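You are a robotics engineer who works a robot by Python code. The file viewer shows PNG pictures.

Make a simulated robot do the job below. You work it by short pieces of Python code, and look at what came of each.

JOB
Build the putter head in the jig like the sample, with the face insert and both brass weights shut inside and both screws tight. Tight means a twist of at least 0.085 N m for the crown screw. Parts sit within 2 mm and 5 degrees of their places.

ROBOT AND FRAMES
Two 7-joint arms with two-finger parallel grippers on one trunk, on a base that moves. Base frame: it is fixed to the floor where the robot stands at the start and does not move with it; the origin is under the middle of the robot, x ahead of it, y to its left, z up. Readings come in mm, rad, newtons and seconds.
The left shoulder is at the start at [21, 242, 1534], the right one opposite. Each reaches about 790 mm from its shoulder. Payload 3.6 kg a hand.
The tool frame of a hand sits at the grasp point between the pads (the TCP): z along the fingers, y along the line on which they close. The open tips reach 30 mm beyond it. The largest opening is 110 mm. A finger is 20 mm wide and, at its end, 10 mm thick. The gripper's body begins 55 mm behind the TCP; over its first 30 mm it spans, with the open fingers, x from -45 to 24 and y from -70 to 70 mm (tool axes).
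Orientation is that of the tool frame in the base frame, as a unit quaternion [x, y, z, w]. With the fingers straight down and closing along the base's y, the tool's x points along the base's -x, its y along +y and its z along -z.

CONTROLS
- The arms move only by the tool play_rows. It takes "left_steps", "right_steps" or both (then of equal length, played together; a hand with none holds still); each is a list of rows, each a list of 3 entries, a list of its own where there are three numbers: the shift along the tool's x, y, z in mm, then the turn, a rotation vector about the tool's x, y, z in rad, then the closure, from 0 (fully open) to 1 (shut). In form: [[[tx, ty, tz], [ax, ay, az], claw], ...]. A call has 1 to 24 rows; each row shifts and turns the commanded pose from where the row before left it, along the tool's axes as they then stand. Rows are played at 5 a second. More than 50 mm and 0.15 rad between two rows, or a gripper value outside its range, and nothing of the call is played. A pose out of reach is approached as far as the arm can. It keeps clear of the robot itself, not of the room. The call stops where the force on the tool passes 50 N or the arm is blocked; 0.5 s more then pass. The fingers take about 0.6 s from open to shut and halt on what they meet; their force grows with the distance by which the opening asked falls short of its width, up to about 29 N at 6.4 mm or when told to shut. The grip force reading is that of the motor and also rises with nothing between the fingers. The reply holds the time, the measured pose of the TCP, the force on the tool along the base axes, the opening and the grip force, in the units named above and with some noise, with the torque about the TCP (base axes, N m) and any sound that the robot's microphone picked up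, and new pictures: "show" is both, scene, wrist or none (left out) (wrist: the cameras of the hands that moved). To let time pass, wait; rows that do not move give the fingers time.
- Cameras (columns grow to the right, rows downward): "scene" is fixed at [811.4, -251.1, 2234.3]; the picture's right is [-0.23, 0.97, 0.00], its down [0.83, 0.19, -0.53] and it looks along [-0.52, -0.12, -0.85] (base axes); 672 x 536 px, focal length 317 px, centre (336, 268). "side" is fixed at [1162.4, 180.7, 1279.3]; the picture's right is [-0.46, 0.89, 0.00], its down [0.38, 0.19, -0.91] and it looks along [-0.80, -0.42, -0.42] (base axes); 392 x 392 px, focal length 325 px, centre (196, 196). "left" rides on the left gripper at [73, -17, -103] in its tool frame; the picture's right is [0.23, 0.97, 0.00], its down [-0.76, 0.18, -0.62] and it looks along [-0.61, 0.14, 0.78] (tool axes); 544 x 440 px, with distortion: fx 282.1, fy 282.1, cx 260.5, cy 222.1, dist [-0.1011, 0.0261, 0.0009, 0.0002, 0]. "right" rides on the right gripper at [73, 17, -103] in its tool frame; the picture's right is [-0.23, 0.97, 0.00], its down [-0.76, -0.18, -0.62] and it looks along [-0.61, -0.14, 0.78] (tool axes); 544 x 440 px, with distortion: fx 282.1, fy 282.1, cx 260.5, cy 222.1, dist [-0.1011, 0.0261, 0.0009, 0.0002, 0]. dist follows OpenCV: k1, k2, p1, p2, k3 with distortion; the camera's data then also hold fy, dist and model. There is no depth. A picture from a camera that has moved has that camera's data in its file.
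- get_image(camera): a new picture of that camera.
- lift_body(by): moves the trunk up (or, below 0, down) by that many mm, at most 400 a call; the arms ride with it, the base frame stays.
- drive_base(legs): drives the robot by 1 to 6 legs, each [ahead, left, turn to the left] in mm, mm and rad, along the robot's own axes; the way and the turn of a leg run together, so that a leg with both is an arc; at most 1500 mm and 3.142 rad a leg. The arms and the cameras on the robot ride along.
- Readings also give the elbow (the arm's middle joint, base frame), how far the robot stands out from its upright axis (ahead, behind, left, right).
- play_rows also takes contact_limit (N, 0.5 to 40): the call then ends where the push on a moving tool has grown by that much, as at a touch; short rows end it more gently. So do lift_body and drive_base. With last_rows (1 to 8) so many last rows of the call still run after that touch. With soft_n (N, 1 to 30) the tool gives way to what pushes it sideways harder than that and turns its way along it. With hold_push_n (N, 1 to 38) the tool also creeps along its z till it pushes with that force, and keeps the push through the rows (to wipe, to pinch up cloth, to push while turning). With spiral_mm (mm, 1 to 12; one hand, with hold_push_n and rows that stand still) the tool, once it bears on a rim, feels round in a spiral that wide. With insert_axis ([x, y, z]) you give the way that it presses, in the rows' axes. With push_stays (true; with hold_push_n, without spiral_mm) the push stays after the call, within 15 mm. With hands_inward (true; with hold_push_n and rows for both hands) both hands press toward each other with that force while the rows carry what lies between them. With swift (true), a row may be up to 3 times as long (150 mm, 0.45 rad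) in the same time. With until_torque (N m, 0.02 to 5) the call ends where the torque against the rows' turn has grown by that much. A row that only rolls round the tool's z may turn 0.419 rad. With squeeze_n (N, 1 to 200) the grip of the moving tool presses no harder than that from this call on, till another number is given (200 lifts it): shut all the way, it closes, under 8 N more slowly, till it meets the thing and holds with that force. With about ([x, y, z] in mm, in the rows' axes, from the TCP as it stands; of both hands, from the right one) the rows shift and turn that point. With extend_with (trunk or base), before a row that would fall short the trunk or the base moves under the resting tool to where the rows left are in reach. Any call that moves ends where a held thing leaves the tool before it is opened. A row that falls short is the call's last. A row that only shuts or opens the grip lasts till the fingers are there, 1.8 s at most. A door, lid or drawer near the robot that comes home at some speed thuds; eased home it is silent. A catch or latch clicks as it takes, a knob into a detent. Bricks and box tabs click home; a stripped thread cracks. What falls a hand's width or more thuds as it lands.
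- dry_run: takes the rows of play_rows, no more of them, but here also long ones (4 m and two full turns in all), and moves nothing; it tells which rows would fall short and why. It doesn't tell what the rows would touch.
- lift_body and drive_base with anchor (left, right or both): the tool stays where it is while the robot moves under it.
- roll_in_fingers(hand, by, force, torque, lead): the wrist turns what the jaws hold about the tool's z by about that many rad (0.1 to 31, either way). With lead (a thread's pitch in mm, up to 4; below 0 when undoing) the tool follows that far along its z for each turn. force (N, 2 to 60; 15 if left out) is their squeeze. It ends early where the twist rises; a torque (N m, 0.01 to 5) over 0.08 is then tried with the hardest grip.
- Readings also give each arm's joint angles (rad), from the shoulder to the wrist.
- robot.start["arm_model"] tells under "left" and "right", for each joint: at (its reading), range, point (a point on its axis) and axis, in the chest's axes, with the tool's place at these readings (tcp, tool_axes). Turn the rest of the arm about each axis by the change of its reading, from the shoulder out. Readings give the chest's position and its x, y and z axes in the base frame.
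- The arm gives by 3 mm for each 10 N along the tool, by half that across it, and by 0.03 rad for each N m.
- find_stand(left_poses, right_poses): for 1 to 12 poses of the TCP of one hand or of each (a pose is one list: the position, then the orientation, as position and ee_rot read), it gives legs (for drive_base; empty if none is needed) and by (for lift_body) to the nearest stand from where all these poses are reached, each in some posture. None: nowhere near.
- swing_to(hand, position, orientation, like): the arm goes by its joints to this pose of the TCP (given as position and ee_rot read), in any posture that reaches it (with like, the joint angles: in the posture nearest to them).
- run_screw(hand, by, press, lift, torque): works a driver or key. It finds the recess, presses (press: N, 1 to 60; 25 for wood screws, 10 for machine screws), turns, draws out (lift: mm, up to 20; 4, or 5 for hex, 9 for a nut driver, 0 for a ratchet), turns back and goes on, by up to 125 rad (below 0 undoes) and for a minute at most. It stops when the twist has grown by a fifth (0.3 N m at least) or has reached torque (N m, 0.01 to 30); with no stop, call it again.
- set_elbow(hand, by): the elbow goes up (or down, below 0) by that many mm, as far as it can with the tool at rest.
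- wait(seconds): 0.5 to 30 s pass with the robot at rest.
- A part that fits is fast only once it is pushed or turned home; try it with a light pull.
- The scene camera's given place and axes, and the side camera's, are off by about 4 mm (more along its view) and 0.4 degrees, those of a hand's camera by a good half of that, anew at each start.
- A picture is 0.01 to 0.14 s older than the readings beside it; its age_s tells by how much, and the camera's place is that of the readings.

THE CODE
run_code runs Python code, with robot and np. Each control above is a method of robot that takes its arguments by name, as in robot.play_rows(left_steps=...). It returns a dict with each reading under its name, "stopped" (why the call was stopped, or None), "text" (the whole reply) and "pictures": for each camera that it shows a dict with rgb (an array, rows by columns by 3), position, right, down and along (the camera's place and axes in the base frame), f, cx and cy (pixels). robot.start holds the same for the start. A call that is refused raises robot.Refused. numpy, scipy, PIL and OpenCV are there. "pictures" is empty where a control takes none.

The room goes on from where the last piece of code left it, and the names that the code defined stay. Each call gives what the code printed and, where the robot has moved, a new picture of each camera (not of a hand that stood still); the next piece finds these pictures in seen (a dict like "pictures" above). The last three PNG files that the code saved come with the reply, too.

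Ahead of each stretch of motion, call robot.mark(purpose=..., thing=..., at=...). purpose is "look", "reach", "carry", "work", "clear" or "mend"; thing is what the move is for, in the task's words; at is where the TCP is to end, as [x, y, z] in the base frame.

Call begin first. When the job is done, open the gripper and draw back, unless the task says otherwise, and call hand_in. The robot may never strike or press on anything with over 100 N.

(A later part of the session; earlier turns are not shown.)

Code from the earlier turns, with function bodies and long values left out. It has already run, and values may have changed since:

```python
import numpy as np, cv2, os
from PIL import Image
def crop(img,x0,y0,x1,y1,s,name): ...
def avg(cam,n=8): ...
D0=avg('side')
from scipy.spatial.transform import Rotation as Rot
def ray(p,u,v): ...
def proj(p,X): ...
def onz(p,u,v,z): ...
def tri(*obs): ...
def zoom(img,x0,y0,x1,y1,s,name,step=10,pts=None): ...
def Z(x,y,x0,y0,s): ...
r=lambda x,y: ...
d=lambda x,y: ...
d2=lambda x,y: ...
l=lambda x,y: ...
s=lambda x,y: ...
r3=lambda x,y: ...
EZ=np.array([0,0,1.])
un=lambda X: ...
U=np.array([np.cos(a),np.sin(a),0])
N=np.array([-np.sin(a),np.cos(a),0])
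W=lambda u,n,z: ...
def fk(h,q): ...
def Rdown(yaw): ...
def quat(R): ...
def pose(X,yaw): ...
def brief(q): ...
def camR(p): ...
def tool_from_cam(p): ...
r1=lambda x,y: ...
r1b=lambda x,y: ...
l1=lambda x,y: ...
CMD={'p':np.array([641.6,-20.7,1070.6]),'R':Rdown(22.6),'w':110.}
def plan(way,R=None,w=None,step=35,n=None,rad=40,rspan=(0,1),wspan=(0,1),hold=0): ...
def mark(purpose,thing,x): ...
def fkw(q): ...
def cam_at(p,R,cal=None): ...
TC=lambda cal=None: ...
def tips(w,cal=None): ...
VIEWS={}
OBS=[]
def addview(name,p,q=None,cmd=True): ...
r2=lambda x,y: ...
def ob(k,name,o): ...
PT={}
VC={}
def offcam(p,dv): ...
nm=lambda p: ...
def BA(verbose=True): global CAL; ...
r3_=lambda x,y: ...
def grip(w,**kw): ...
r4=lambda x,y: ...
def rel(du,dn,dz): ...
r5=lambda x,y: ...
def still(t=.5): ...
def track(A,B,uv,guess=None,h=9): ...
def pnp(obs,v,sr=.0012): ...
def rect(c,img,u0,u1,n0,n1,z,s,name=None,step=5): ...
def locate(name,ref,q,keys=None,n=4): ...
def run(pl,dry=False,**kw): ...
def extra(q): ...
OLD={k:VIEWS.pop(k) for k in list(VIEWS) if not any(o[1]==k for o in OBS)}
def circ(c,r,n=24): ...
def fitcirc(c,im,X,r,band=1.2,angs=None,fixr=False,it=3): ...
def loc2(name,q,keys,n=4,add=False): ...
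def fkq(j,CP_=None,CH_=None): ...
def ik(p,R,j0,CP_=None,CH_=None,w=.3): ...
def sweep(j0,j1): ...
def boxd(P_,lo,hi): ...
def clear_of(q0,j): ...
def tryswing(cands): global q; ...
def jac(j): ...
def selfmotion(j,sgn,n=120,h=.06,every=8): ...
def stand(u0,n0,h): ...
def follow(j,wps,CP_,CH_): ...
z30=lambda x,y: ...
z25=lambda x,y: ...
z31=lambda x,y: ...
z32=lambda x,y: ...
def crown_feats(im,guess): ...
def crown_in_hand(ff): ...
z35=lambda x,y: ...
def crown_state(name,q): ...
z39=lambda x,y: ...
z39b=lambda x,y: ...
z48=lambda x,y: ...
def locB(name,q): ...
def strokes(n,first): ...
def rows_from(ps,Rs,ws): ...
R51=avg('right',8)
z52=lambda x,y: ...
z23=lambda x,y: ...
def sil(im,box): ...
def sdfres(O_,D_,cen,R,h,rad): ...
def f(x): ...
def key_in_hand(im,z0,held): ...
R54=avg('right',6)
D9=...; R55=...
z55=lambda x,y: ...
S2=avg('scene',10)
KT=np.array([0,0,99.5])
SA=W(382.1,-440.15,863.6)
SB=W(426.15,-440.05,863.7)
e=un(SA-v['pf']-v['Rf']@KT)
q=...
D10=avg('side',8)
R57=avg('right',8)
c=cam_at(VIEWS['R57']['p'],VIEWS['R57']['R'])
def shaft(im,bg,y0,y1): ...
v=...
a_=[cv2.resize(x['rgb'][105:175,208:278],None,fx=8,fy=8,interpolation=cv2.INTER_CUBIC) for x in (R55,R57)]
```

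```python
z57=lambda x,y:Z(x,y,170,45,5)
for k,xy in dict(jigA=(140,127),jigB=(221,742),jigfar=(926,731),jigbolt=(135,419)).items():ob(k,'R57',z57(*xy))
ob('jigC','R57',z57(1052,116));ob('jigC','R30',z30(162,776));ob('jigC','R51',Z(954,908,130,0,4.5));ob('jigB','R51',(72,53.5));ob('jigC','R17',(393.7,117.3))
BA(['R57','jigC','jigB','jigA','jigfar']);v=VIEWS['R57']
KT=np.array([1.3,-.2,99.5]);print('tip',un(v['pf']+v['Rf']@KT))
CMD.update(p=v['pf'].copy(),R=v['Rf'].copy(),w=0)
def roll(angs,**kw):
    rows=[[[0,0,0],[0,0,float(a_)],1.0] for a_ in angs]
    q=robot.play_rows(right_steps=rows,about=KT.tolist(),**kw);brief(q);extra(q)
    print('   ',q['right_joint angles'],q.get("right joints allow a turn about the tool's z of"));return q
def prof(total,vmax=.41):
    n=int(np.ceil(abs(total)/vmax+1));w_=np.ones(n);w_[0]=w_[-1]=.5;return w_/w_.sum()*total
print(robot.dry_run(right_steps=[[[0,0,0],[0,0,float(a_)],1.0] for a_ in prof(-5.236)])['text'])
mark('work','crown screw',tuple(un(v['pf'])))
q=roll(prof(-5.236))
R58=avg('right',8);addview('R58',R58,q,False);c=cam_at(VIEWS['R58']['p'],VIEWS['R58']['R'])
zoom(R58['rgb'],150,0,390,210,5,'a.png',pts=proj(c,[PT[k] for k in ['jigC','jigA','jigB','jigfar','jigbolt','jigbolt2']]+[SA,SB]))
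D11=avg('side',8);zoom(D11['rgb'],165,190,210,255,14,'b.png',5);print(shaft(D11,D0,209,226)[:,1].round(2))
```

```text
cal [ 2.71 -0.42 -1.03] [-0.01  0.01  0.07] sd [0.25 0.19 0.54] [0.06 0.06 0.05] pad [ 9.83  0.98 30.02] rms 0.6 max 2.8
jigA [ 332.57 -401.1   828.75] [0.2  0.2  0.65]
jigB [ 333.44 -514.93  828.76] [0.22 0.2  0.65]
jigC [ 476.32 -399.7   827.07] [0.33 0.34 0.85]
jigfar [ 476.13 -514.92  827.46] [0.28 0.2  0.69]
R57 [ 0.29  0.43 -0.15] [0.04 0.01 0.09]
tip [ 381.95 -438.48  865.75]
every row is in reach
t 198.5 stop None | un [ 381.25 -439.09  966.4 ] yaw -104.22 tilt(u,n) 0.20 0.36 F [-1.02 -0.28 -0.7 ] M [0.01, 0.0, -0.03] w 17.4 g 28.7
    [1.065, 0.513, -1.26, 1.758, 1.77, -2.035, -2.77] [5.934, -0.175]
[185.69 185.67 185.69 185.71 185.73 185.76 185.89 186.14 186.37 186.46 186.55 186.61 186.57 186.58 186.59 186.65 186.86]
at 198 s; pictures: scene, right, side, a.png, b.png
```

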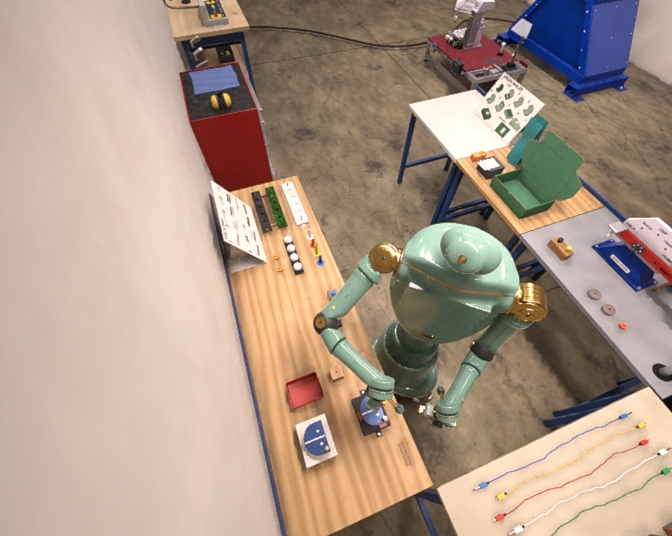

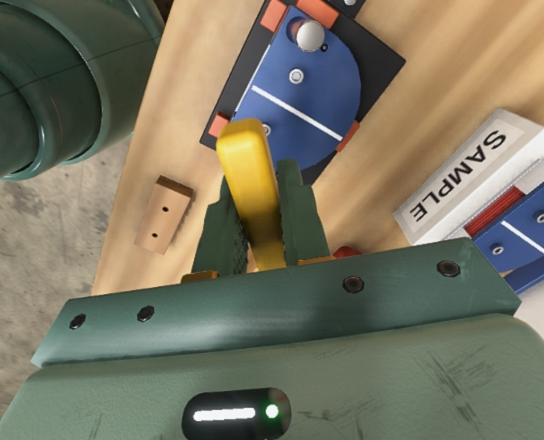

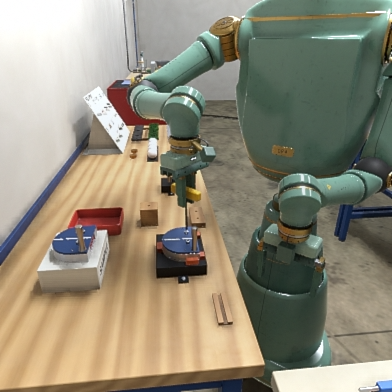

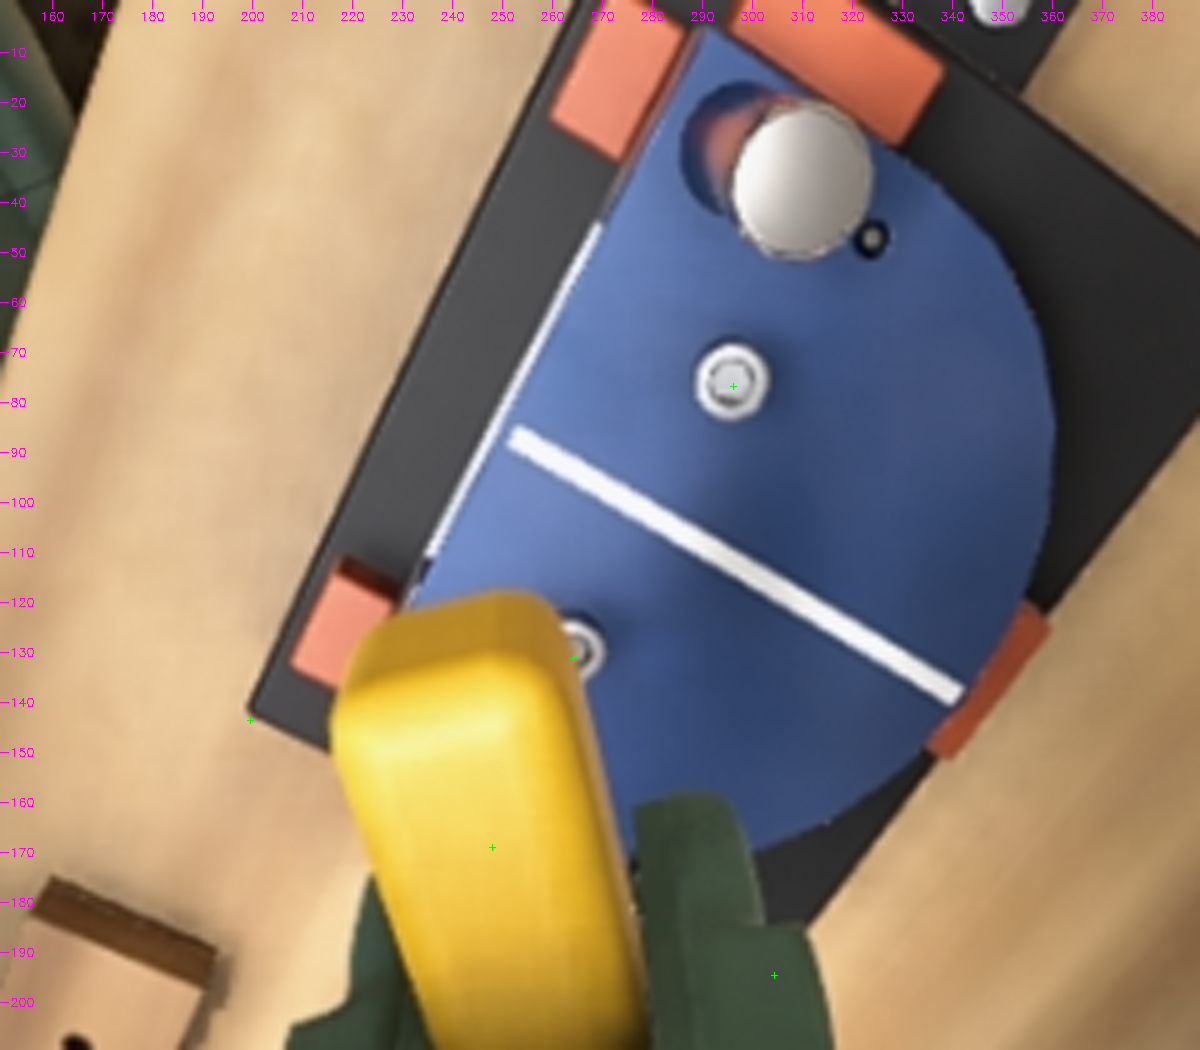

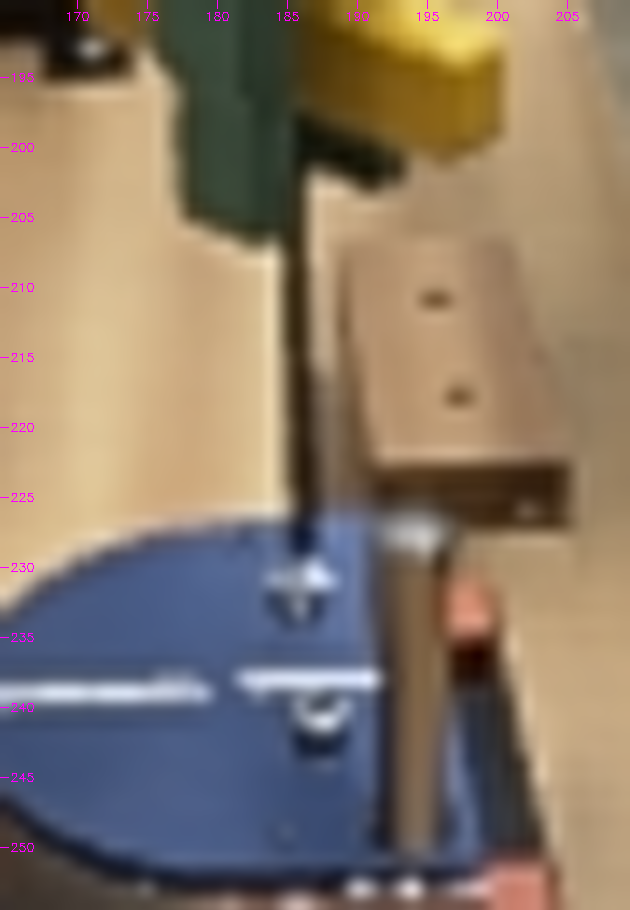

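```python
z58=lambda x,y:Z(x,y,150,0,5)
PT['dowB']=W(450.15,-448.05,854.7);PT['dowA']=W(358.15,-448.25,854.7);PT['headB']=SB
v=VIEWS['R58']
o58=[('jigA',np.array(z58(246,713))),('dowB',np.array(z58(871,238))),('headB',np.array(z58(732,381))),('jigfar',np.array([406.3,60.3]))]
def setref(name,obs):
    v=VIEWS.pop(name);v['pf'],v['Rf']=pnp(obs,v);v['obs']=obs;OLD[name]=v;VC[name]=cam_at(v['pf'],v['Rf'])
    print([(k,(proj(VC[name],PT[k])[0]-uv).round(1)) for k,uv in obs]);return v
def locref(ref,q,n=4):
    im=avg('right',n);addview('tmp',im,q,False);v=VIEWS.pop('tmp');o=[]
    for k,uv in OLD[ref]['obs']:
        try:t_,cc=track(OLD[ref]['img'],im,uv,proj(cam_at(v['p'],v['R']),PT[k])[0],h=5 if k.startswith('dow') else 9)
        except cv2.error:continue
        if cc>.85:o.append((k,t_))
    v['pf'],v['Rf']=pnp(o,v);v['c']=cam_at(v['pf'],v['Rf']);v['tip']=v['pf']+v['Rf']@KT;print('   loc',len(o),un(v['pf']),'tip',un(v['tip']));return v
v=setref('R58',o58);tip=v['pf']+v['Rf']@KT;print('tip',un(tip))
def yaw_of(R):return np.degrees(np.arctan2(-R[1,0],-R[0,0]))
def aim(v,goal,n=1,dyaw=0):
    CMD.update(p=v['pf'].copy(),R=v['Rf'].copy(),w=0);R=Rdown(yaw_of(v['Rf'])+dyaw)
    return run(plan([tuple(un(goal-R@KT))],R=R,n=n))
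q=aim(v,W(382.1,-440.15,864.8))
v=locref('R58',q)
q=run(([CMD['p']]*3,[CMD['R']]*3,[0]*3),hold_push_n=6,spiral_mm=1.5)
v=locref('R58',q)
zoom(v['img']['rgb'],235,105,295,160,12,'a.png')
```

```text
[('jigA', array([0.3, 0.6])), ('dowB', array([ 0.2, -0.4])), ('headB', array([-0.1, -0.1])), ('jigfar', array([-0.4,  0.2]))]
tip [ 381.21 -438.56  866.37]
t 199.0 stop None | un [ 381.98 -440.53  963.7 ] yaw -104.38 tilt(u,n) 0.25 -0.21 F [ 0.05  0.8  -1.1 ] M [-0.01, 0.02, 0.0] w 17.4 g 29.0
   loc 4 [ 381.68 -441.17  963.53] tip [ 382.88 -440.5   864.03]
t 216.5 stop None | un [ 380.85 -440.62  959.3 ] yaw -104.70 tilt(u,n) 0.69 0.05 F [0.85 1.11 6.3 ] M [0.12, 0.0, -0.01] w 17.4 g 29.0
    right_mean force: [-0.32, 0.62, 5.34]
    the right tool went since the first touch: [-0.3, -0.5, 0.0]
   loc 4 [ 380.76 -441.08  958.61] tip [ 382.64 -439.93  859.13]
at 217 s; pictures: scene, right, side, a.png
```

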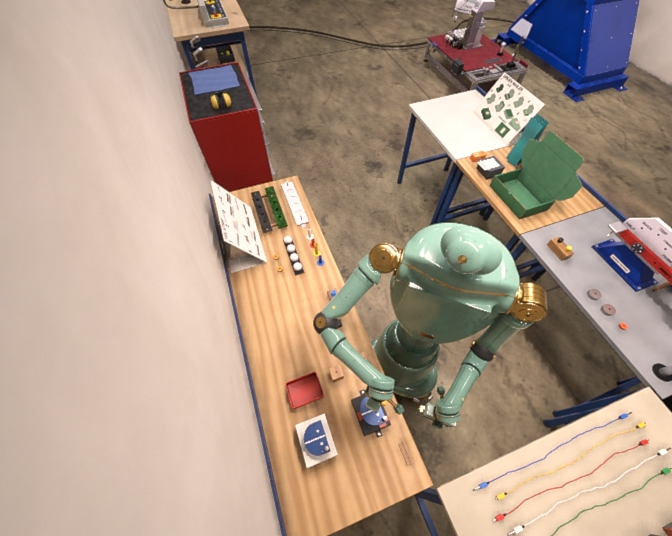

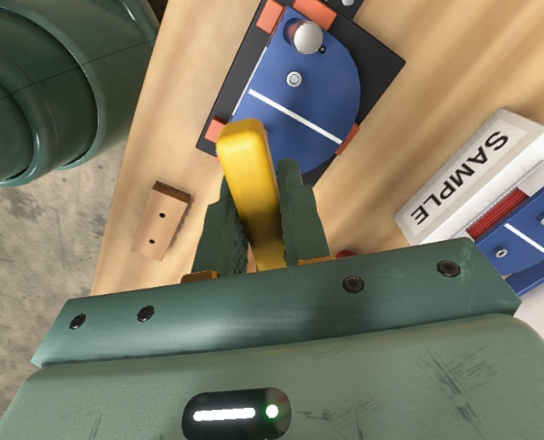

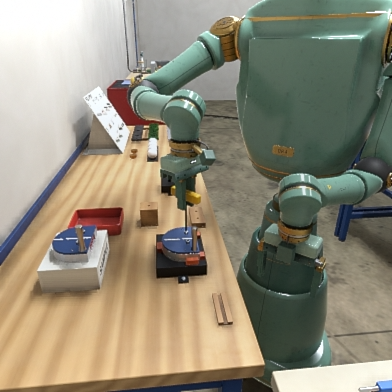

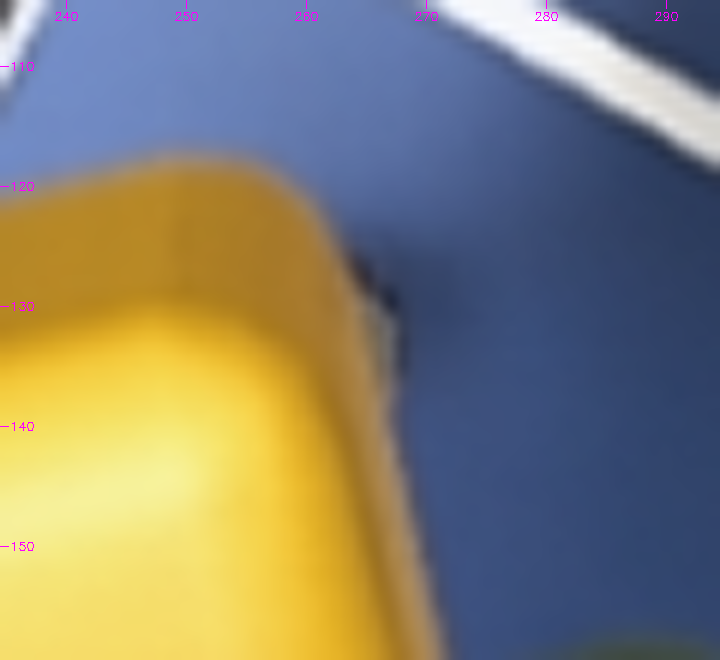

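```python
q=roll(prof(5.236,.36),hold_push_n=6,until_torque=.1)
OLD['R57']=VIEWS['R57'];OLD['R57']['obs']=[(k,uv) for k,n_,uv in OBS if n_=='R57']
v=locref('R57',q)
```

```text
t 220.1 stop None | un [ 382.82 -441.8   958.1 ] yaw -43.90 tilt(u,n) 0.28 0.20 F [-0.65  2.1   5.3 ] M [0.15, 0.17, 0.01] w 17.4 g 29.0
    [1.349, 0.536, -1.655, 1.737, 1.784, -1.656, 2.375] [0.698, -5.411]
   loc 5 [ 382.37 -440.76  958.34] tip [ 381.95 -439.23  858.85]
at 220 s; pictures: scene, right, side
```

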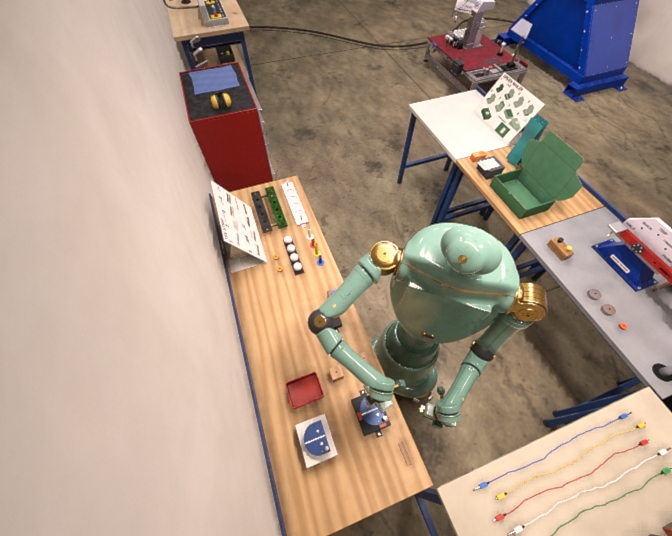

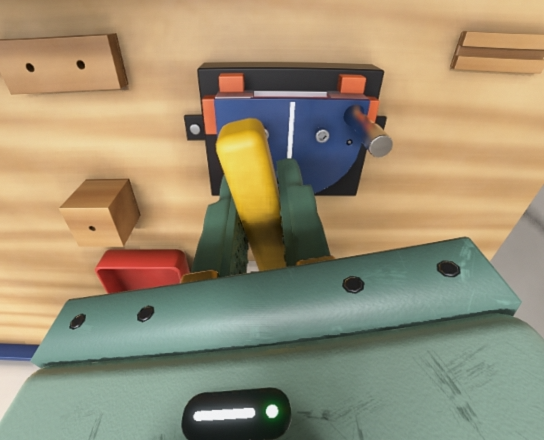

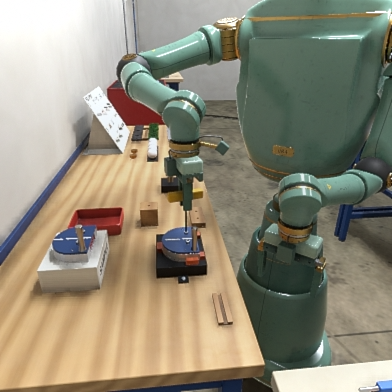

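```python
KT=np.array([.7,-.3,99.5])
def back(ang=5.236,lift=7.5):
    rows=[[[0,0,-lift/2],[0,0,-.03],1.0],[[0,0,-lift/2],[0,0,0],1.0]]+[[[0,0,0],[0,0,float(a_)],1.0] for a_ in prof(-ang)]
    q=robot.play_rows(right_steps=rows,about=KT.tolist());brief(q);extra(q);print('   ',q['right_joint angles']);return q
def setin(v,xy,zfloor):
    CMD.update(p=v['pf'].copy(),R=v['Rf'].copy(),w=0);R=Rdown(yaw_of(v['Rf']));z0=v['tip'][2]
    zs=[z0-.3]+list(np.linspace(z0-.3,zfloor-1.2,5)[1:])
    return run(([W(*xy,z)-R@KT for z in zs],[R]*5,[0]*5),contact_limit=7)
q=back();v=locref('R58',q)
q=setin(v,(382.1,-440.15),858.7);v=locref('R58',q)
```

```text
t 223.9 stop None | un [ 380.22 -442.48  964.1 ] yaw -102.82 tilt(u,n) 0.34 0.03 F [ 1.07  1.45 -0.9 ] M [-0.01, 0.01, 0.04] w 17.4 g 29.0
    [1.086, 0.522, -1.293, 1.752, 1.758, -1.993, -2.812]
   loc 4 [ 381.21 -442.51  962.98] tip [ 381.75 -441.82  863.48]
t 225.4 stop None | un [ 381.28 -439.59  957.8 ] yaw -102.43 tilt(u,n) 0.47 -0.07 F [ 0.92 -0.24  0.  ] M [0.1, -0.12, 0.04] w 17.4 g 29.0
   loc 3 [ 380.9  -440.66  957.55] tip [ 381.58 -440.19  858.05]
at 225 s; pictures: scene, right, side
```

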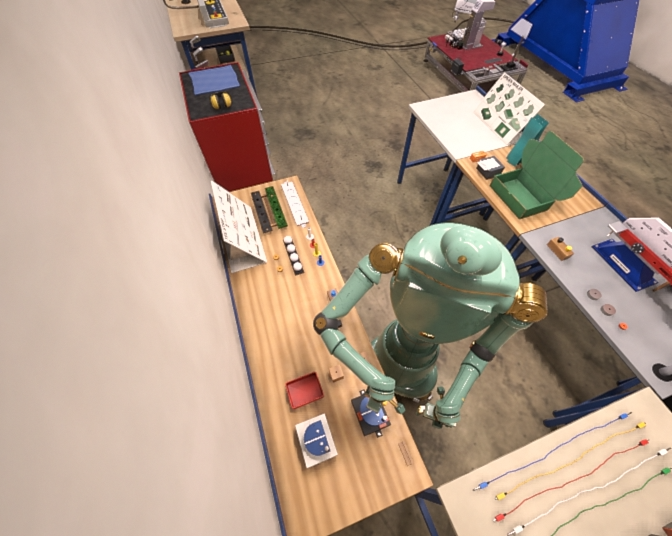

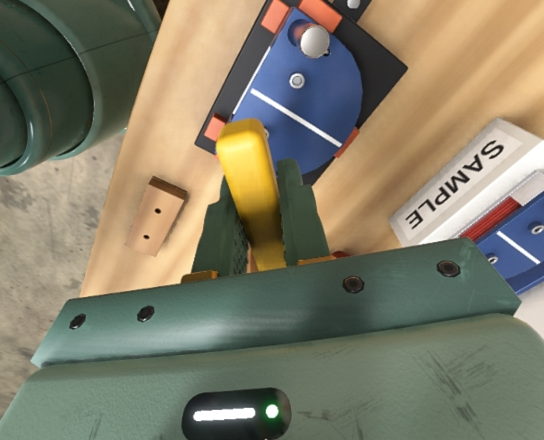

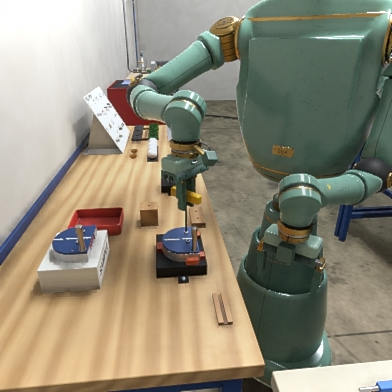

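```python
angs=np.r_[.18,[.36]*7,.28,[.188]*12];print(angs.sum())
q=roll(angs,hold_push_n=6,until_torque=.1)
if not q['stopped']:v=locref('R57',q)
D12=avg('side',8);zoom(D12['rgb'],170,215,205,255,18,'b.png',5)
```

```text
5.235999999999999
t 230.1 stop None | un [ 381.91 -442.28  957.6 ] yaw -42.45 tilt(u,n) -0.09 -0.07 F [-1.5   0.99  4.3 ] M [0.02, 0.12, 0.03] w 17.4 g 28.9
    [1.367, 0.529, -1.677, 1.737, 1.785, -1.646, 2.353] [0.698, -5.411]
   loc 5 [ 382.22 -440.26  957.35] tip [ 381.69 -439.85  857.85]
at 230 s; pictures: scene, right, side, b.png
```

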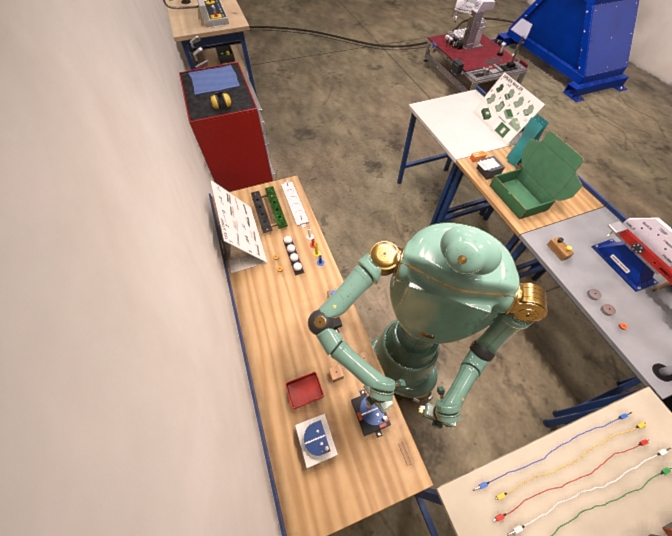

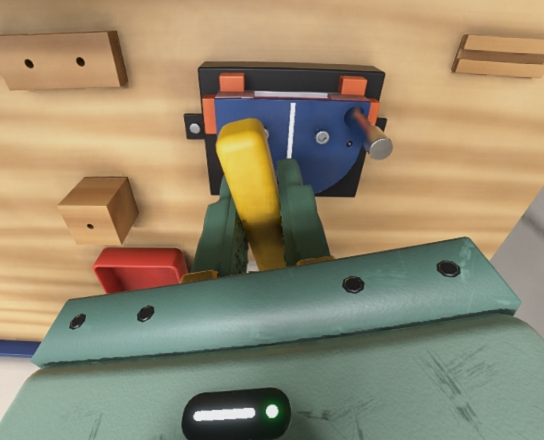

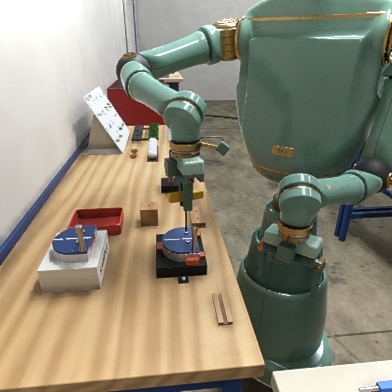

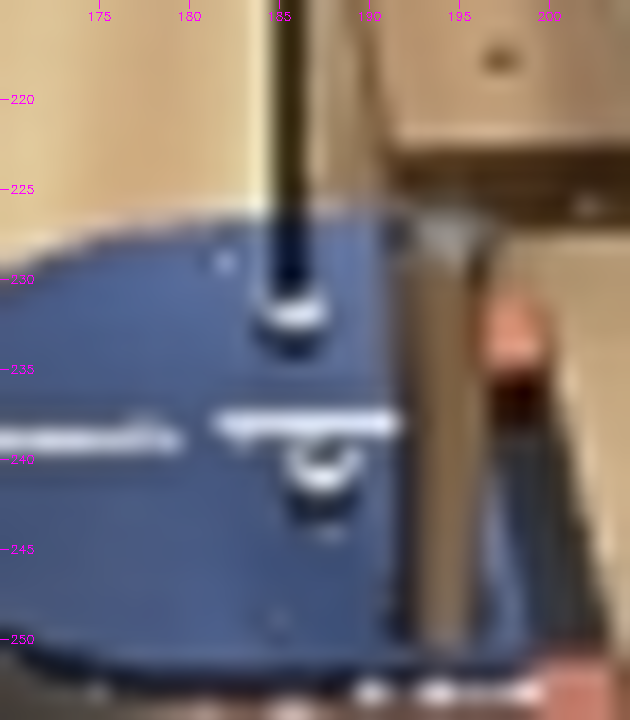

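```python
q=back(lift=8);v=locref('R58',q)
q=setin(v,(382.1,-440.15),857.8);v=locref('R58',q)
if v['tip'][2]<859.5:
    q=roll([.11]*24,hold_push_n=6,until_torque=.1)
    if not q['stopped']:q=roll([.11]*24,hold_push_n=6,until_torque=.1)
```

```text
t 233.9 stop None | un [ 381.76 -440.86  963.8 ] yaw -100.87 tilt(u,n) 0.14 -0.22 F [0.3 1.  0. ] M [0.01, -0.02, -0.01] w 17.4 g 29.2
    [1.093, 0.515, -1.302, 1.752, 1.761, -1.998, -2.831]
   loc 3 [ 381.55 -440.68  962.57] tip [ 381.78 -440.33  863.07]
t 235.2 stop None | un [ 380.79 -441.06  957.7 ] yaw -100.87 tilt(u,n) 0.37 -0.19 F [ 0.91  0.12 -0.2 ] M [0.0, -0.08, -0.01] w 17.4 g 29.3
   loc 3 [ 380.99 -440.26  956.93] tip [ 381.69 -440.02  857.43]
t 240.5 stop None | un [ 382.56 -438.75  956.8 ] yaw 108.14 tilt(u,n) -0.03 -0.25 F [-1.   -0.06  3.6 ] M [-0.09, 0.01, 0.0] w 17.4 g 29.4
    [1.223, 0.531, -1.491, 1.74, 1.763, -1.815, -0.237] [3.316, -2.793]
t 241.9 stop stopped in row 5 (right hand): the torque grew by the amount asked; the commanded pose is now the measured one | un [ 382.08 -438.56  956.8 ] yaw 88.06 tilt(u,n) 0.13 -0.09 F [-0.5   0.33  1.9 ] M [0.04, 0.02, 0.01] w 17.4 g 29.2
    stopped in row 5 (right hand): the torque grew by the amount asked; the commanded pose is now the measured one
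    [1.241, 0.536, -1.515, 1.747, 1.759, -1.787, 0.11] [2.967, -3.142]
at 242 s; pictures: scene, right, side
```

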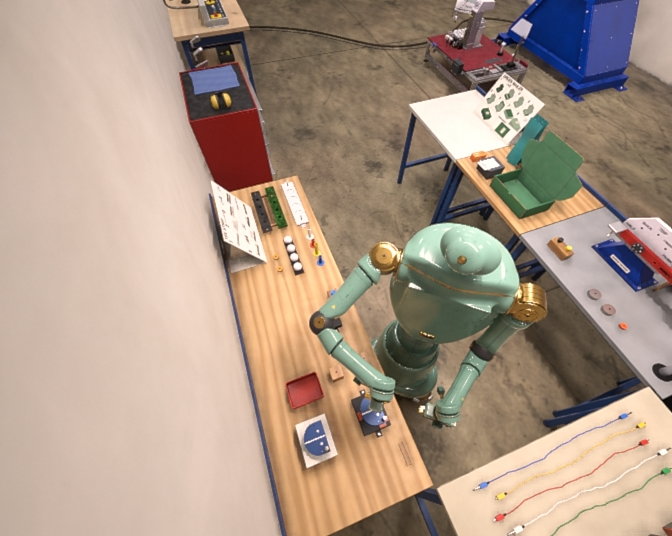

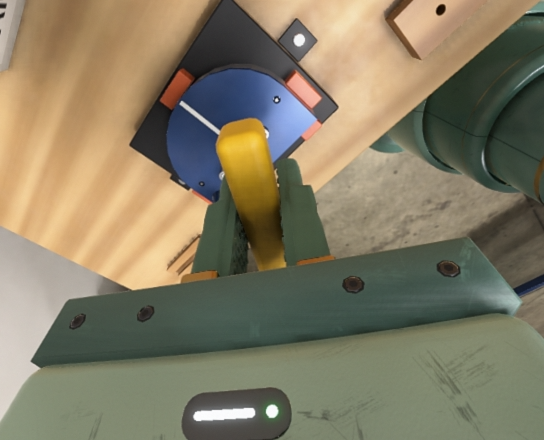

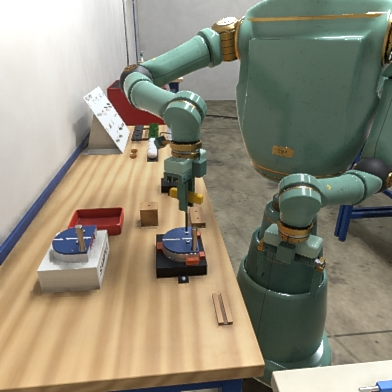

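```python
def snug(goal=.16,step=.02,nmax=8):
    for i in range(nmax):
        q=robot.play_rows(right_steps=[[[0,0,0],[0,0,step/2],1.0]]*2,about=KT.tolist());brief(q);extra(q)
        if q['right_moment'][2]>=goal or q['stopped'] or 'sound' in q['text']:break
    return q
q=snug()
```

```text
t 242.5 stop None | un [ 382.33 -438.72  956.8 ] yaw 86.84 tilt(u,n) 0.23 0.04 F [-0.03  0.5   0.7 ] M [0.03, 0.05, -0.02] w 17.4 g 29.0
t 243.4 stop None | un [ 382.11 -438.7   956.8 ] yaw 85.70 tilt(u,n) 0.21 0.15 F [0.11 0.53 1.6 ] M [0.17, 0.14, -0.03] w 17.4 g 29.0
t 244.0 stop None | un [ 382.39 -438.28  956.8 ] yaw 84.73 tilt(u,n) 0.15 -0.21 F [-0.61  0.16  1.  ] M [0.1, 0.08, -0.01] w 17.4 g 28.7
t 244.8 stop None | un [ 382.09 -440.36  957.9 ] yaw 83.43 tilt(u,n) 0.26 -0.19 F [-0.36  0.72 -1.5 ] M [0.03, 0.08, 0.04] w 17.4 g 29.0
t 245.3 stop None | un [ 382.43 -440.58  957.4 ] yaw 82.46 tilt(u,n) -0.02 0.11 F [-2.28  1.62 -2.2 ] M [-0.01, 0.12, 0.15] w 17.4 g 28.6
t 245.8 stop None | un [ 382.12 -440.14  957.4 ] yaw 81.65 tilt(u,n) 0.14 -0.21 F [-0.14  1.05  1.  ] M [0.02, 0.23, 0.18] w 17.4 g 29.5
at 246 s; pictures: scene, right, side
```

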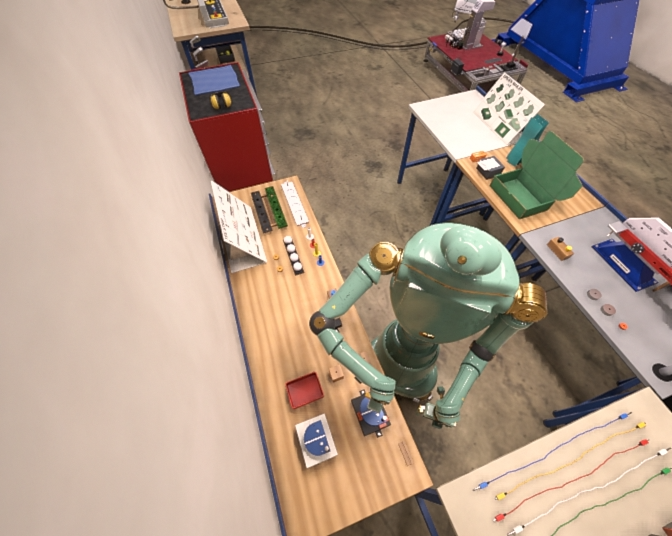

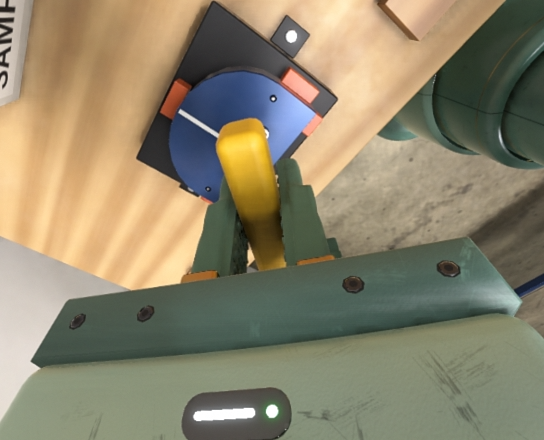

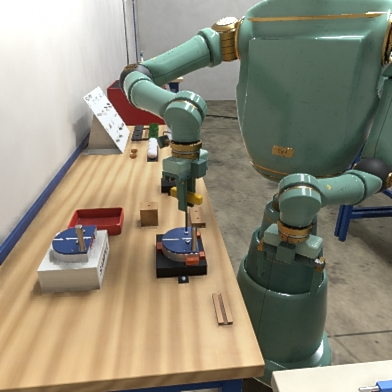

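```python
im=avg('right',2);p_,R_=tool_from_cam(im);CMD.update(p=(p_+np.array(q['right_position']))/2,R=R_,w=0)
mark('carry','hex key',(426,-440,967))
p0=CMD['p'].copy()
pl=([p0+EZ*1.5,p0+EZ*8,p0+W(10,0,13),p0+W(27,0,14),W(421,-440.05,870)-Rdown(108)@KT,W(426.15,-440.05,867)-Rdown(114)@KT],[Rdown(y) for y in(85.5,85.5,92,100,108,114)],[0]*6)
q=run(pl);print(q['right_joint angles'])
R59=avg('right',12);addview('R59',R59,q,False);c=cam_at(VIEWS['R59']['p'],VIEWS['R59']['R'])
zoom(R59['rgb'],150,20,390,210,5,'a.png',pts=proj(c,[PT[k] for k in ['jigC','jigA','jigB','jigfar','jigbolt','jigbolt2','dowA','dowB']]))
c51=VC['R51']
Image.fromarray(np.vstack([np.hstack([rect(c,R59['rgb'],374,390,-448,-432,861,25),rect(c51,R51['rgb'],374,390,-448,-432,863.6,25),rect(c51,R51['rgb'],418,434,-448,-432,863.7,25)]),
np.hstack([rect(VC['R57'],R57['rgb'],418,434,-448,-432,863.7,25),rect(VC['R58'],R58['rgb'],418,434,-448,-432,863.7,25),rect(v['c'],v['img']['rgb'],418,434,-448,-432,863.7,25)])])).save('b.png')
```

```text
t 247.3 stop None | un [ 426.97 -439.88  966.8 ] yaw 113.51 tilt(u,n) -0.09 0.21 F [ 0.67 -0.44 -0.4 ] M [-0.01, 0.03, -0.01] w 17.4 g 29.1
[1.255, 0.407, -1.464, 1.559, 1.801, -1.836, -0.389]
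at 247 s; pictures: scene, right, side, a.png, b.png
```

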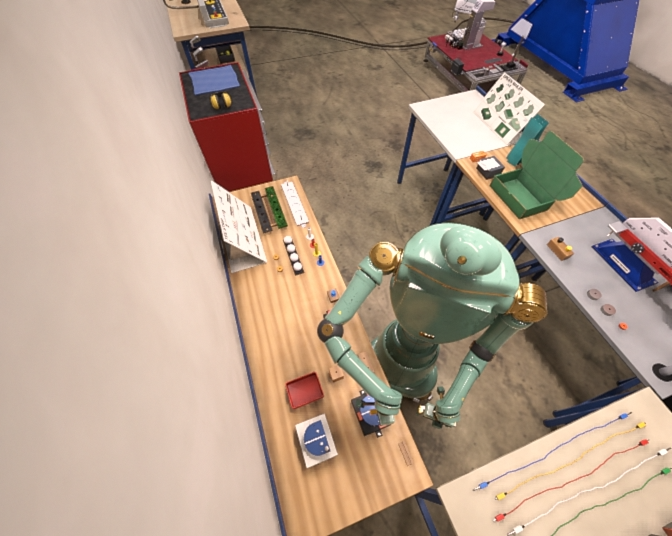

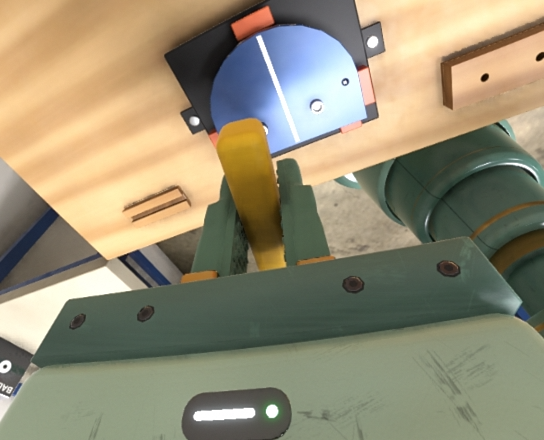

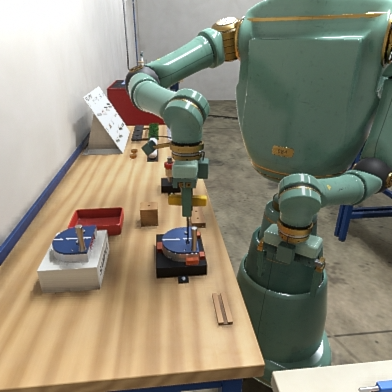

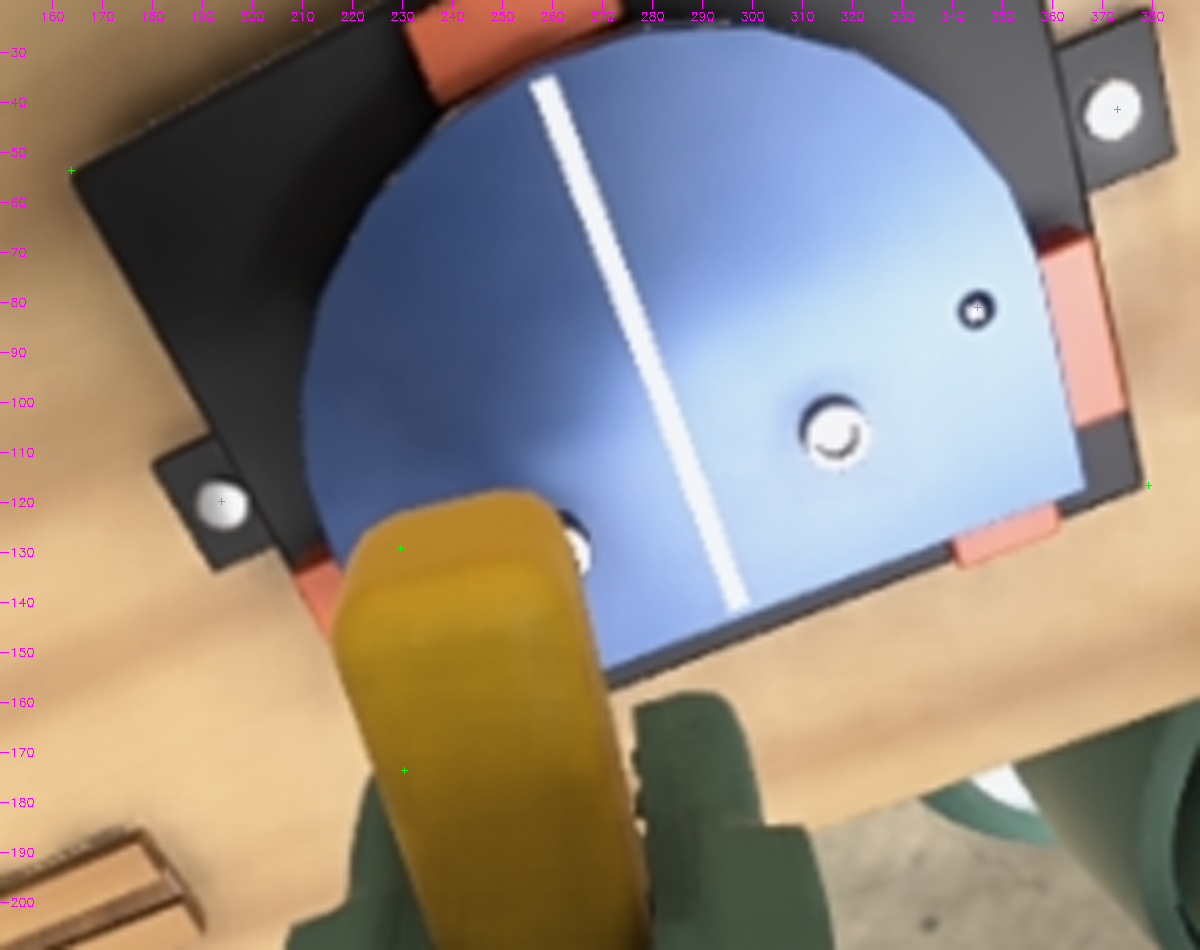

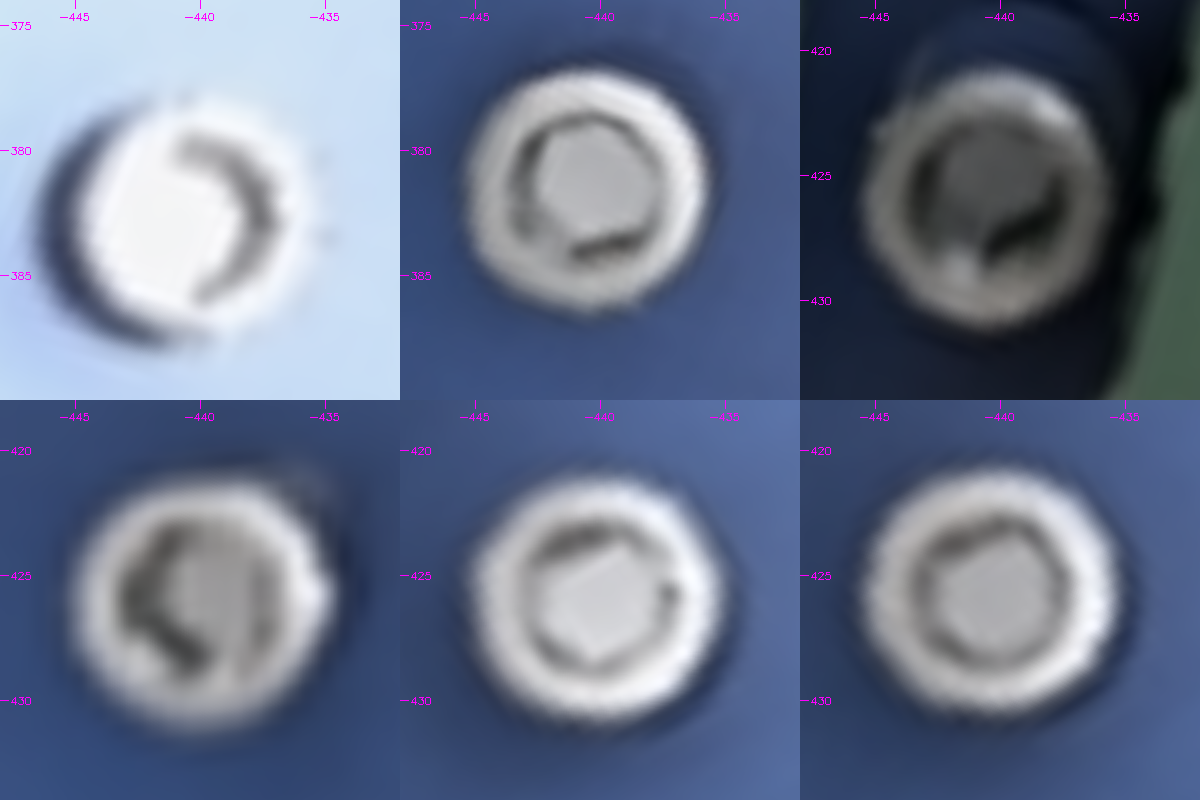

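```python
z59=lambda x,y:Z(x,y,150,20,5)
for k,xy in dict(jigfar=(70,175),jigA=(1143,488),jigbolt=(1112,110),jigbolt2=(222,505)).items():ob(k,'R59',z59(*xy))
BA(['R59']);v=VIEWS['R59'];print('tip',un(v['pf']+v['Rf']@KT))
for z in (860,861,862):print('headA',un(onz(VC['R59'],*z59(837,436),z)))
MASK=np.array([(208,112),(272,108),(280,150),(305,152),(340,250),(544,225),(544,440),(0,440),(0,290),(180,265)],np.float32)
def vis(c,k):
    uv=proj(c,PT[k])[0];return 10<uv[0]<534 and 10<uv[1]<430 and cv2.pointPolygonTest(MASK,tuple(map(float,uv)),True)<-6
def patch(c,im,X,h):
    g=np.arange(-h,h+.01,.25);uu,nn=np.meshgrid(g,g);m=proj(c,(X+uu[...,None]*U+nn[...,None]*N).reshape(-1,3)).reshape(*uu.shape,2).astype(np.float32)
    return cv2.remap(im['rgbf'].mean(2).astype(np.float32),m[...,0],m[...,1],cv2.INTER_CUBIC)
REFS=[(VC['R59'],R59),(VC['R57'],R57),(VC['R58'],R58),(VC['R55'],R55)]
def locany(q,n=4):
    im=avg('right',n);addview('tmp',im,q,False);v=VIEWS.pop('tmp');c=cam_at(v['p'],v['R']);o=[]
    for k in ['jigA','jigB','jigC','jigfar','jigbolt','jigbolt2','dowA','dowB']:
        if not vis(c,k):continue
        best=(.88,None);h=3.25 if k.startswith('dow') else 6
        for cr,ir in REFS:
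            if not vis(cr,k):continue
            try:cc,M=cv2.findTransformECC(patch(cr,ir,PT[k],h),patch(c,im,PT[k],h+3),np.array([[1,0,12],[0,1,12]],np.float32),cv2.MOTION_TRANSLATION,(3,100,1e-6),None,5)
            except cv2.error:continue
            if cc>best[0]:best=(cc,(M[:,2]-12)/4)
        if best[1] is not None:o.append((k,proj(c,PT[k]+W(*best[1],0))[0]))
    v['pf'],v['Rf']=pnp(o,v);v['c']=cam_at(v['pf'],v['Rf']);v['tip']=v['pf']+v['Rf']@KT
    print('   loc',len(o),'res',np.abs([proj(v['c'],PT[k])[0]-uv for k,uv in o]).max().round(2),un(v['pf']),'tip',un(v['tip']));return v
mark('work','crown screw',(426,-440,958))
q=roll(prof(-1.72));v=locany(q)
q=setin(v,(426.15,-440.05),860);v=locany(q)
```

```text
cal [ 2.71 -0.43 -1.07] [-0.02  0.01  0.07] sd [0.25 0.19 0.54] [0.05 0.06 0.05] pad [ 9.83  0.99 30.02] rms 0.6 max 2.8
R59 [-0.36 -0.31  0.24] [-0.04  0.02 -0.05]
tip [ 426.21 -440.34  866.63]
headA [ 382.14 -440.18  860.  ]
headA [ 382.21 -440.52  861.  ]
headA [ 382.28 -440.86  862.  ]
t 248.9 stop None | un [ 424.03 -441.42  967.1 ] yaw -148.09 tilt(u,n) 0.14 0.07 F [ 0.7  -0.58 -0.8 ] M [0.0, -0.01, -0.02] w 17.4 g 29.5
    [1.169, 0.4, -1.344, 1.569, 1.775, -1.948, -2.08] [5.236, -0.873]
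   loc 4 res 0.44 [ 424.14 -440.23  967.57] tip [ 424.84 -439.78  868.07]
t 250.4 stop stopped in row 5 (right hand): the force on the tool changed by as much as was asked; the commanded pose now lies on the row's line, as far along as the tool got | un [ 426.98 -441.69  963.9 ] yaw -148.09 tilt(u,n) 0.22 -0.07 F [ 0.25 -0.17  0.  ] M [-0.01, -0.06, -0.01] w 17.4 g 29.4
    stopped in row 5 (right hand): the force on the tool changed by as much as was asked; the commanded pose now lies on the row's line, as far along as the tool got
   loc 4 res 0.37 [ 426.47 -441.14  964.85] tip [ 427.35 -440.77  865.35]
at 250 s; pictures: scene, right, side
```

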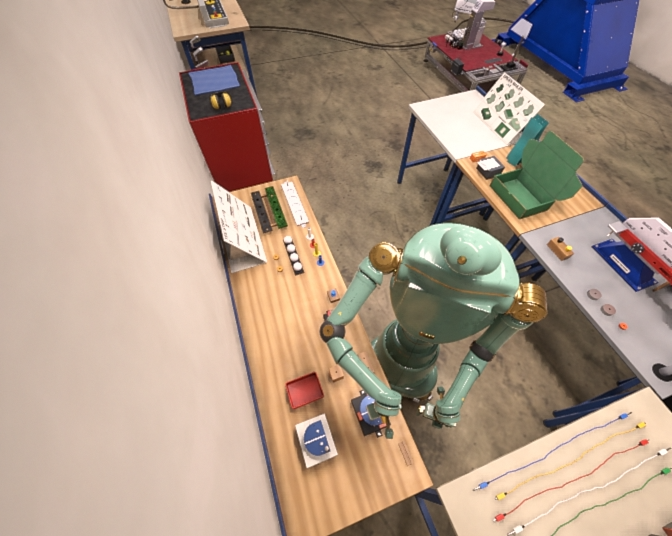

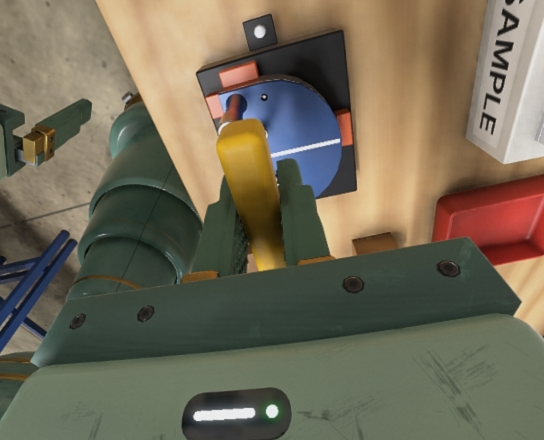

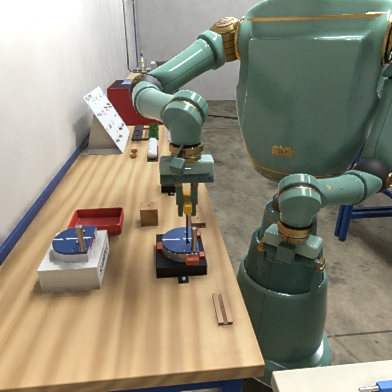

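```python
def setin2(v,d,dz,lift=.5,dyaw=0):
    p0=CMD['p']+W(d[0],d[1],0);R=Rot.from_euler('z',dyaw,degrees=True).as_matrix()@CMD['R']
    return run(([p0+EZ*z for z in [lift]+list(np.linspace(lift,dz,5)[1:])],[R]*5,[0]*5),contact_limit=7)
q=setin2(v,(-1.0,.7),-5.3);v=locany(q)
```

```text
t 252.1 stop stopped in row 5 (right hand): the force on the tool changed by as much as was asked; the commanded pose now lies on the row's line, as far along as the tool got | un [ 426.33 -440.66  963.3 ] yaw -148.09 tilt(u,n) 0.14 0.07 F [ 0.28 -0.66  1.2 ] M [-0.03, 0.01, 0.01] w 17.4 g 29.3
    stopped in row 5 (right hand): the force on the tool changed by as much as was asked; the commanded pose now lies on the row's line, as far along as the tool got
   loc 4 res 0.35 [ 425.54 -440.26  963.88] tip [ 426.15 -439.82  864.38]
at 252 s; pictures: scene, side
```

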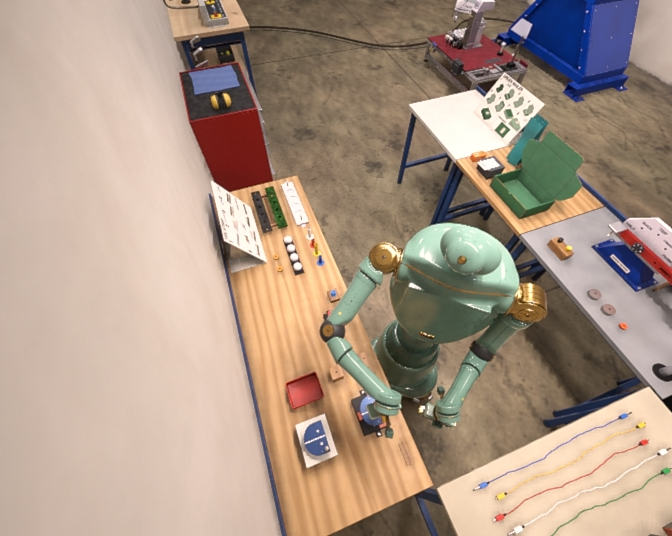

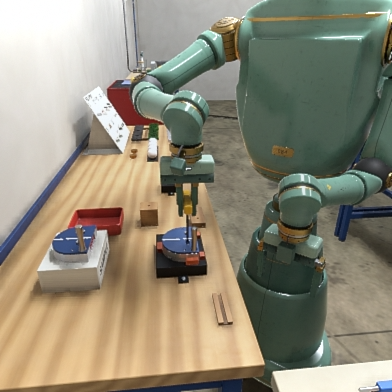

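```python
q=roll([.08]*14,hold_push_n=5,until_torque=.1);v=locany(q)
```

```text
t 255.3 stop None | un [ 427.8  -440.07  963.7 ] yaw 147.95 tilt(u,n) -0.20 -0.47 F [-0.11 -0.17  6.  ] M [-0.17, -0.01, -0.01] w 17.4 g 28.9
    [1.225, 0.396, -1.433, 1.552, 1.782, -1.869, -0.981] [4.014, -2.094]
   loc 5 res 0.98 [ 426.23 -439.47  962.2 ] tip [ 426.56 -440.75  862.71]
at 255 s; pictures: scene, right, side
```

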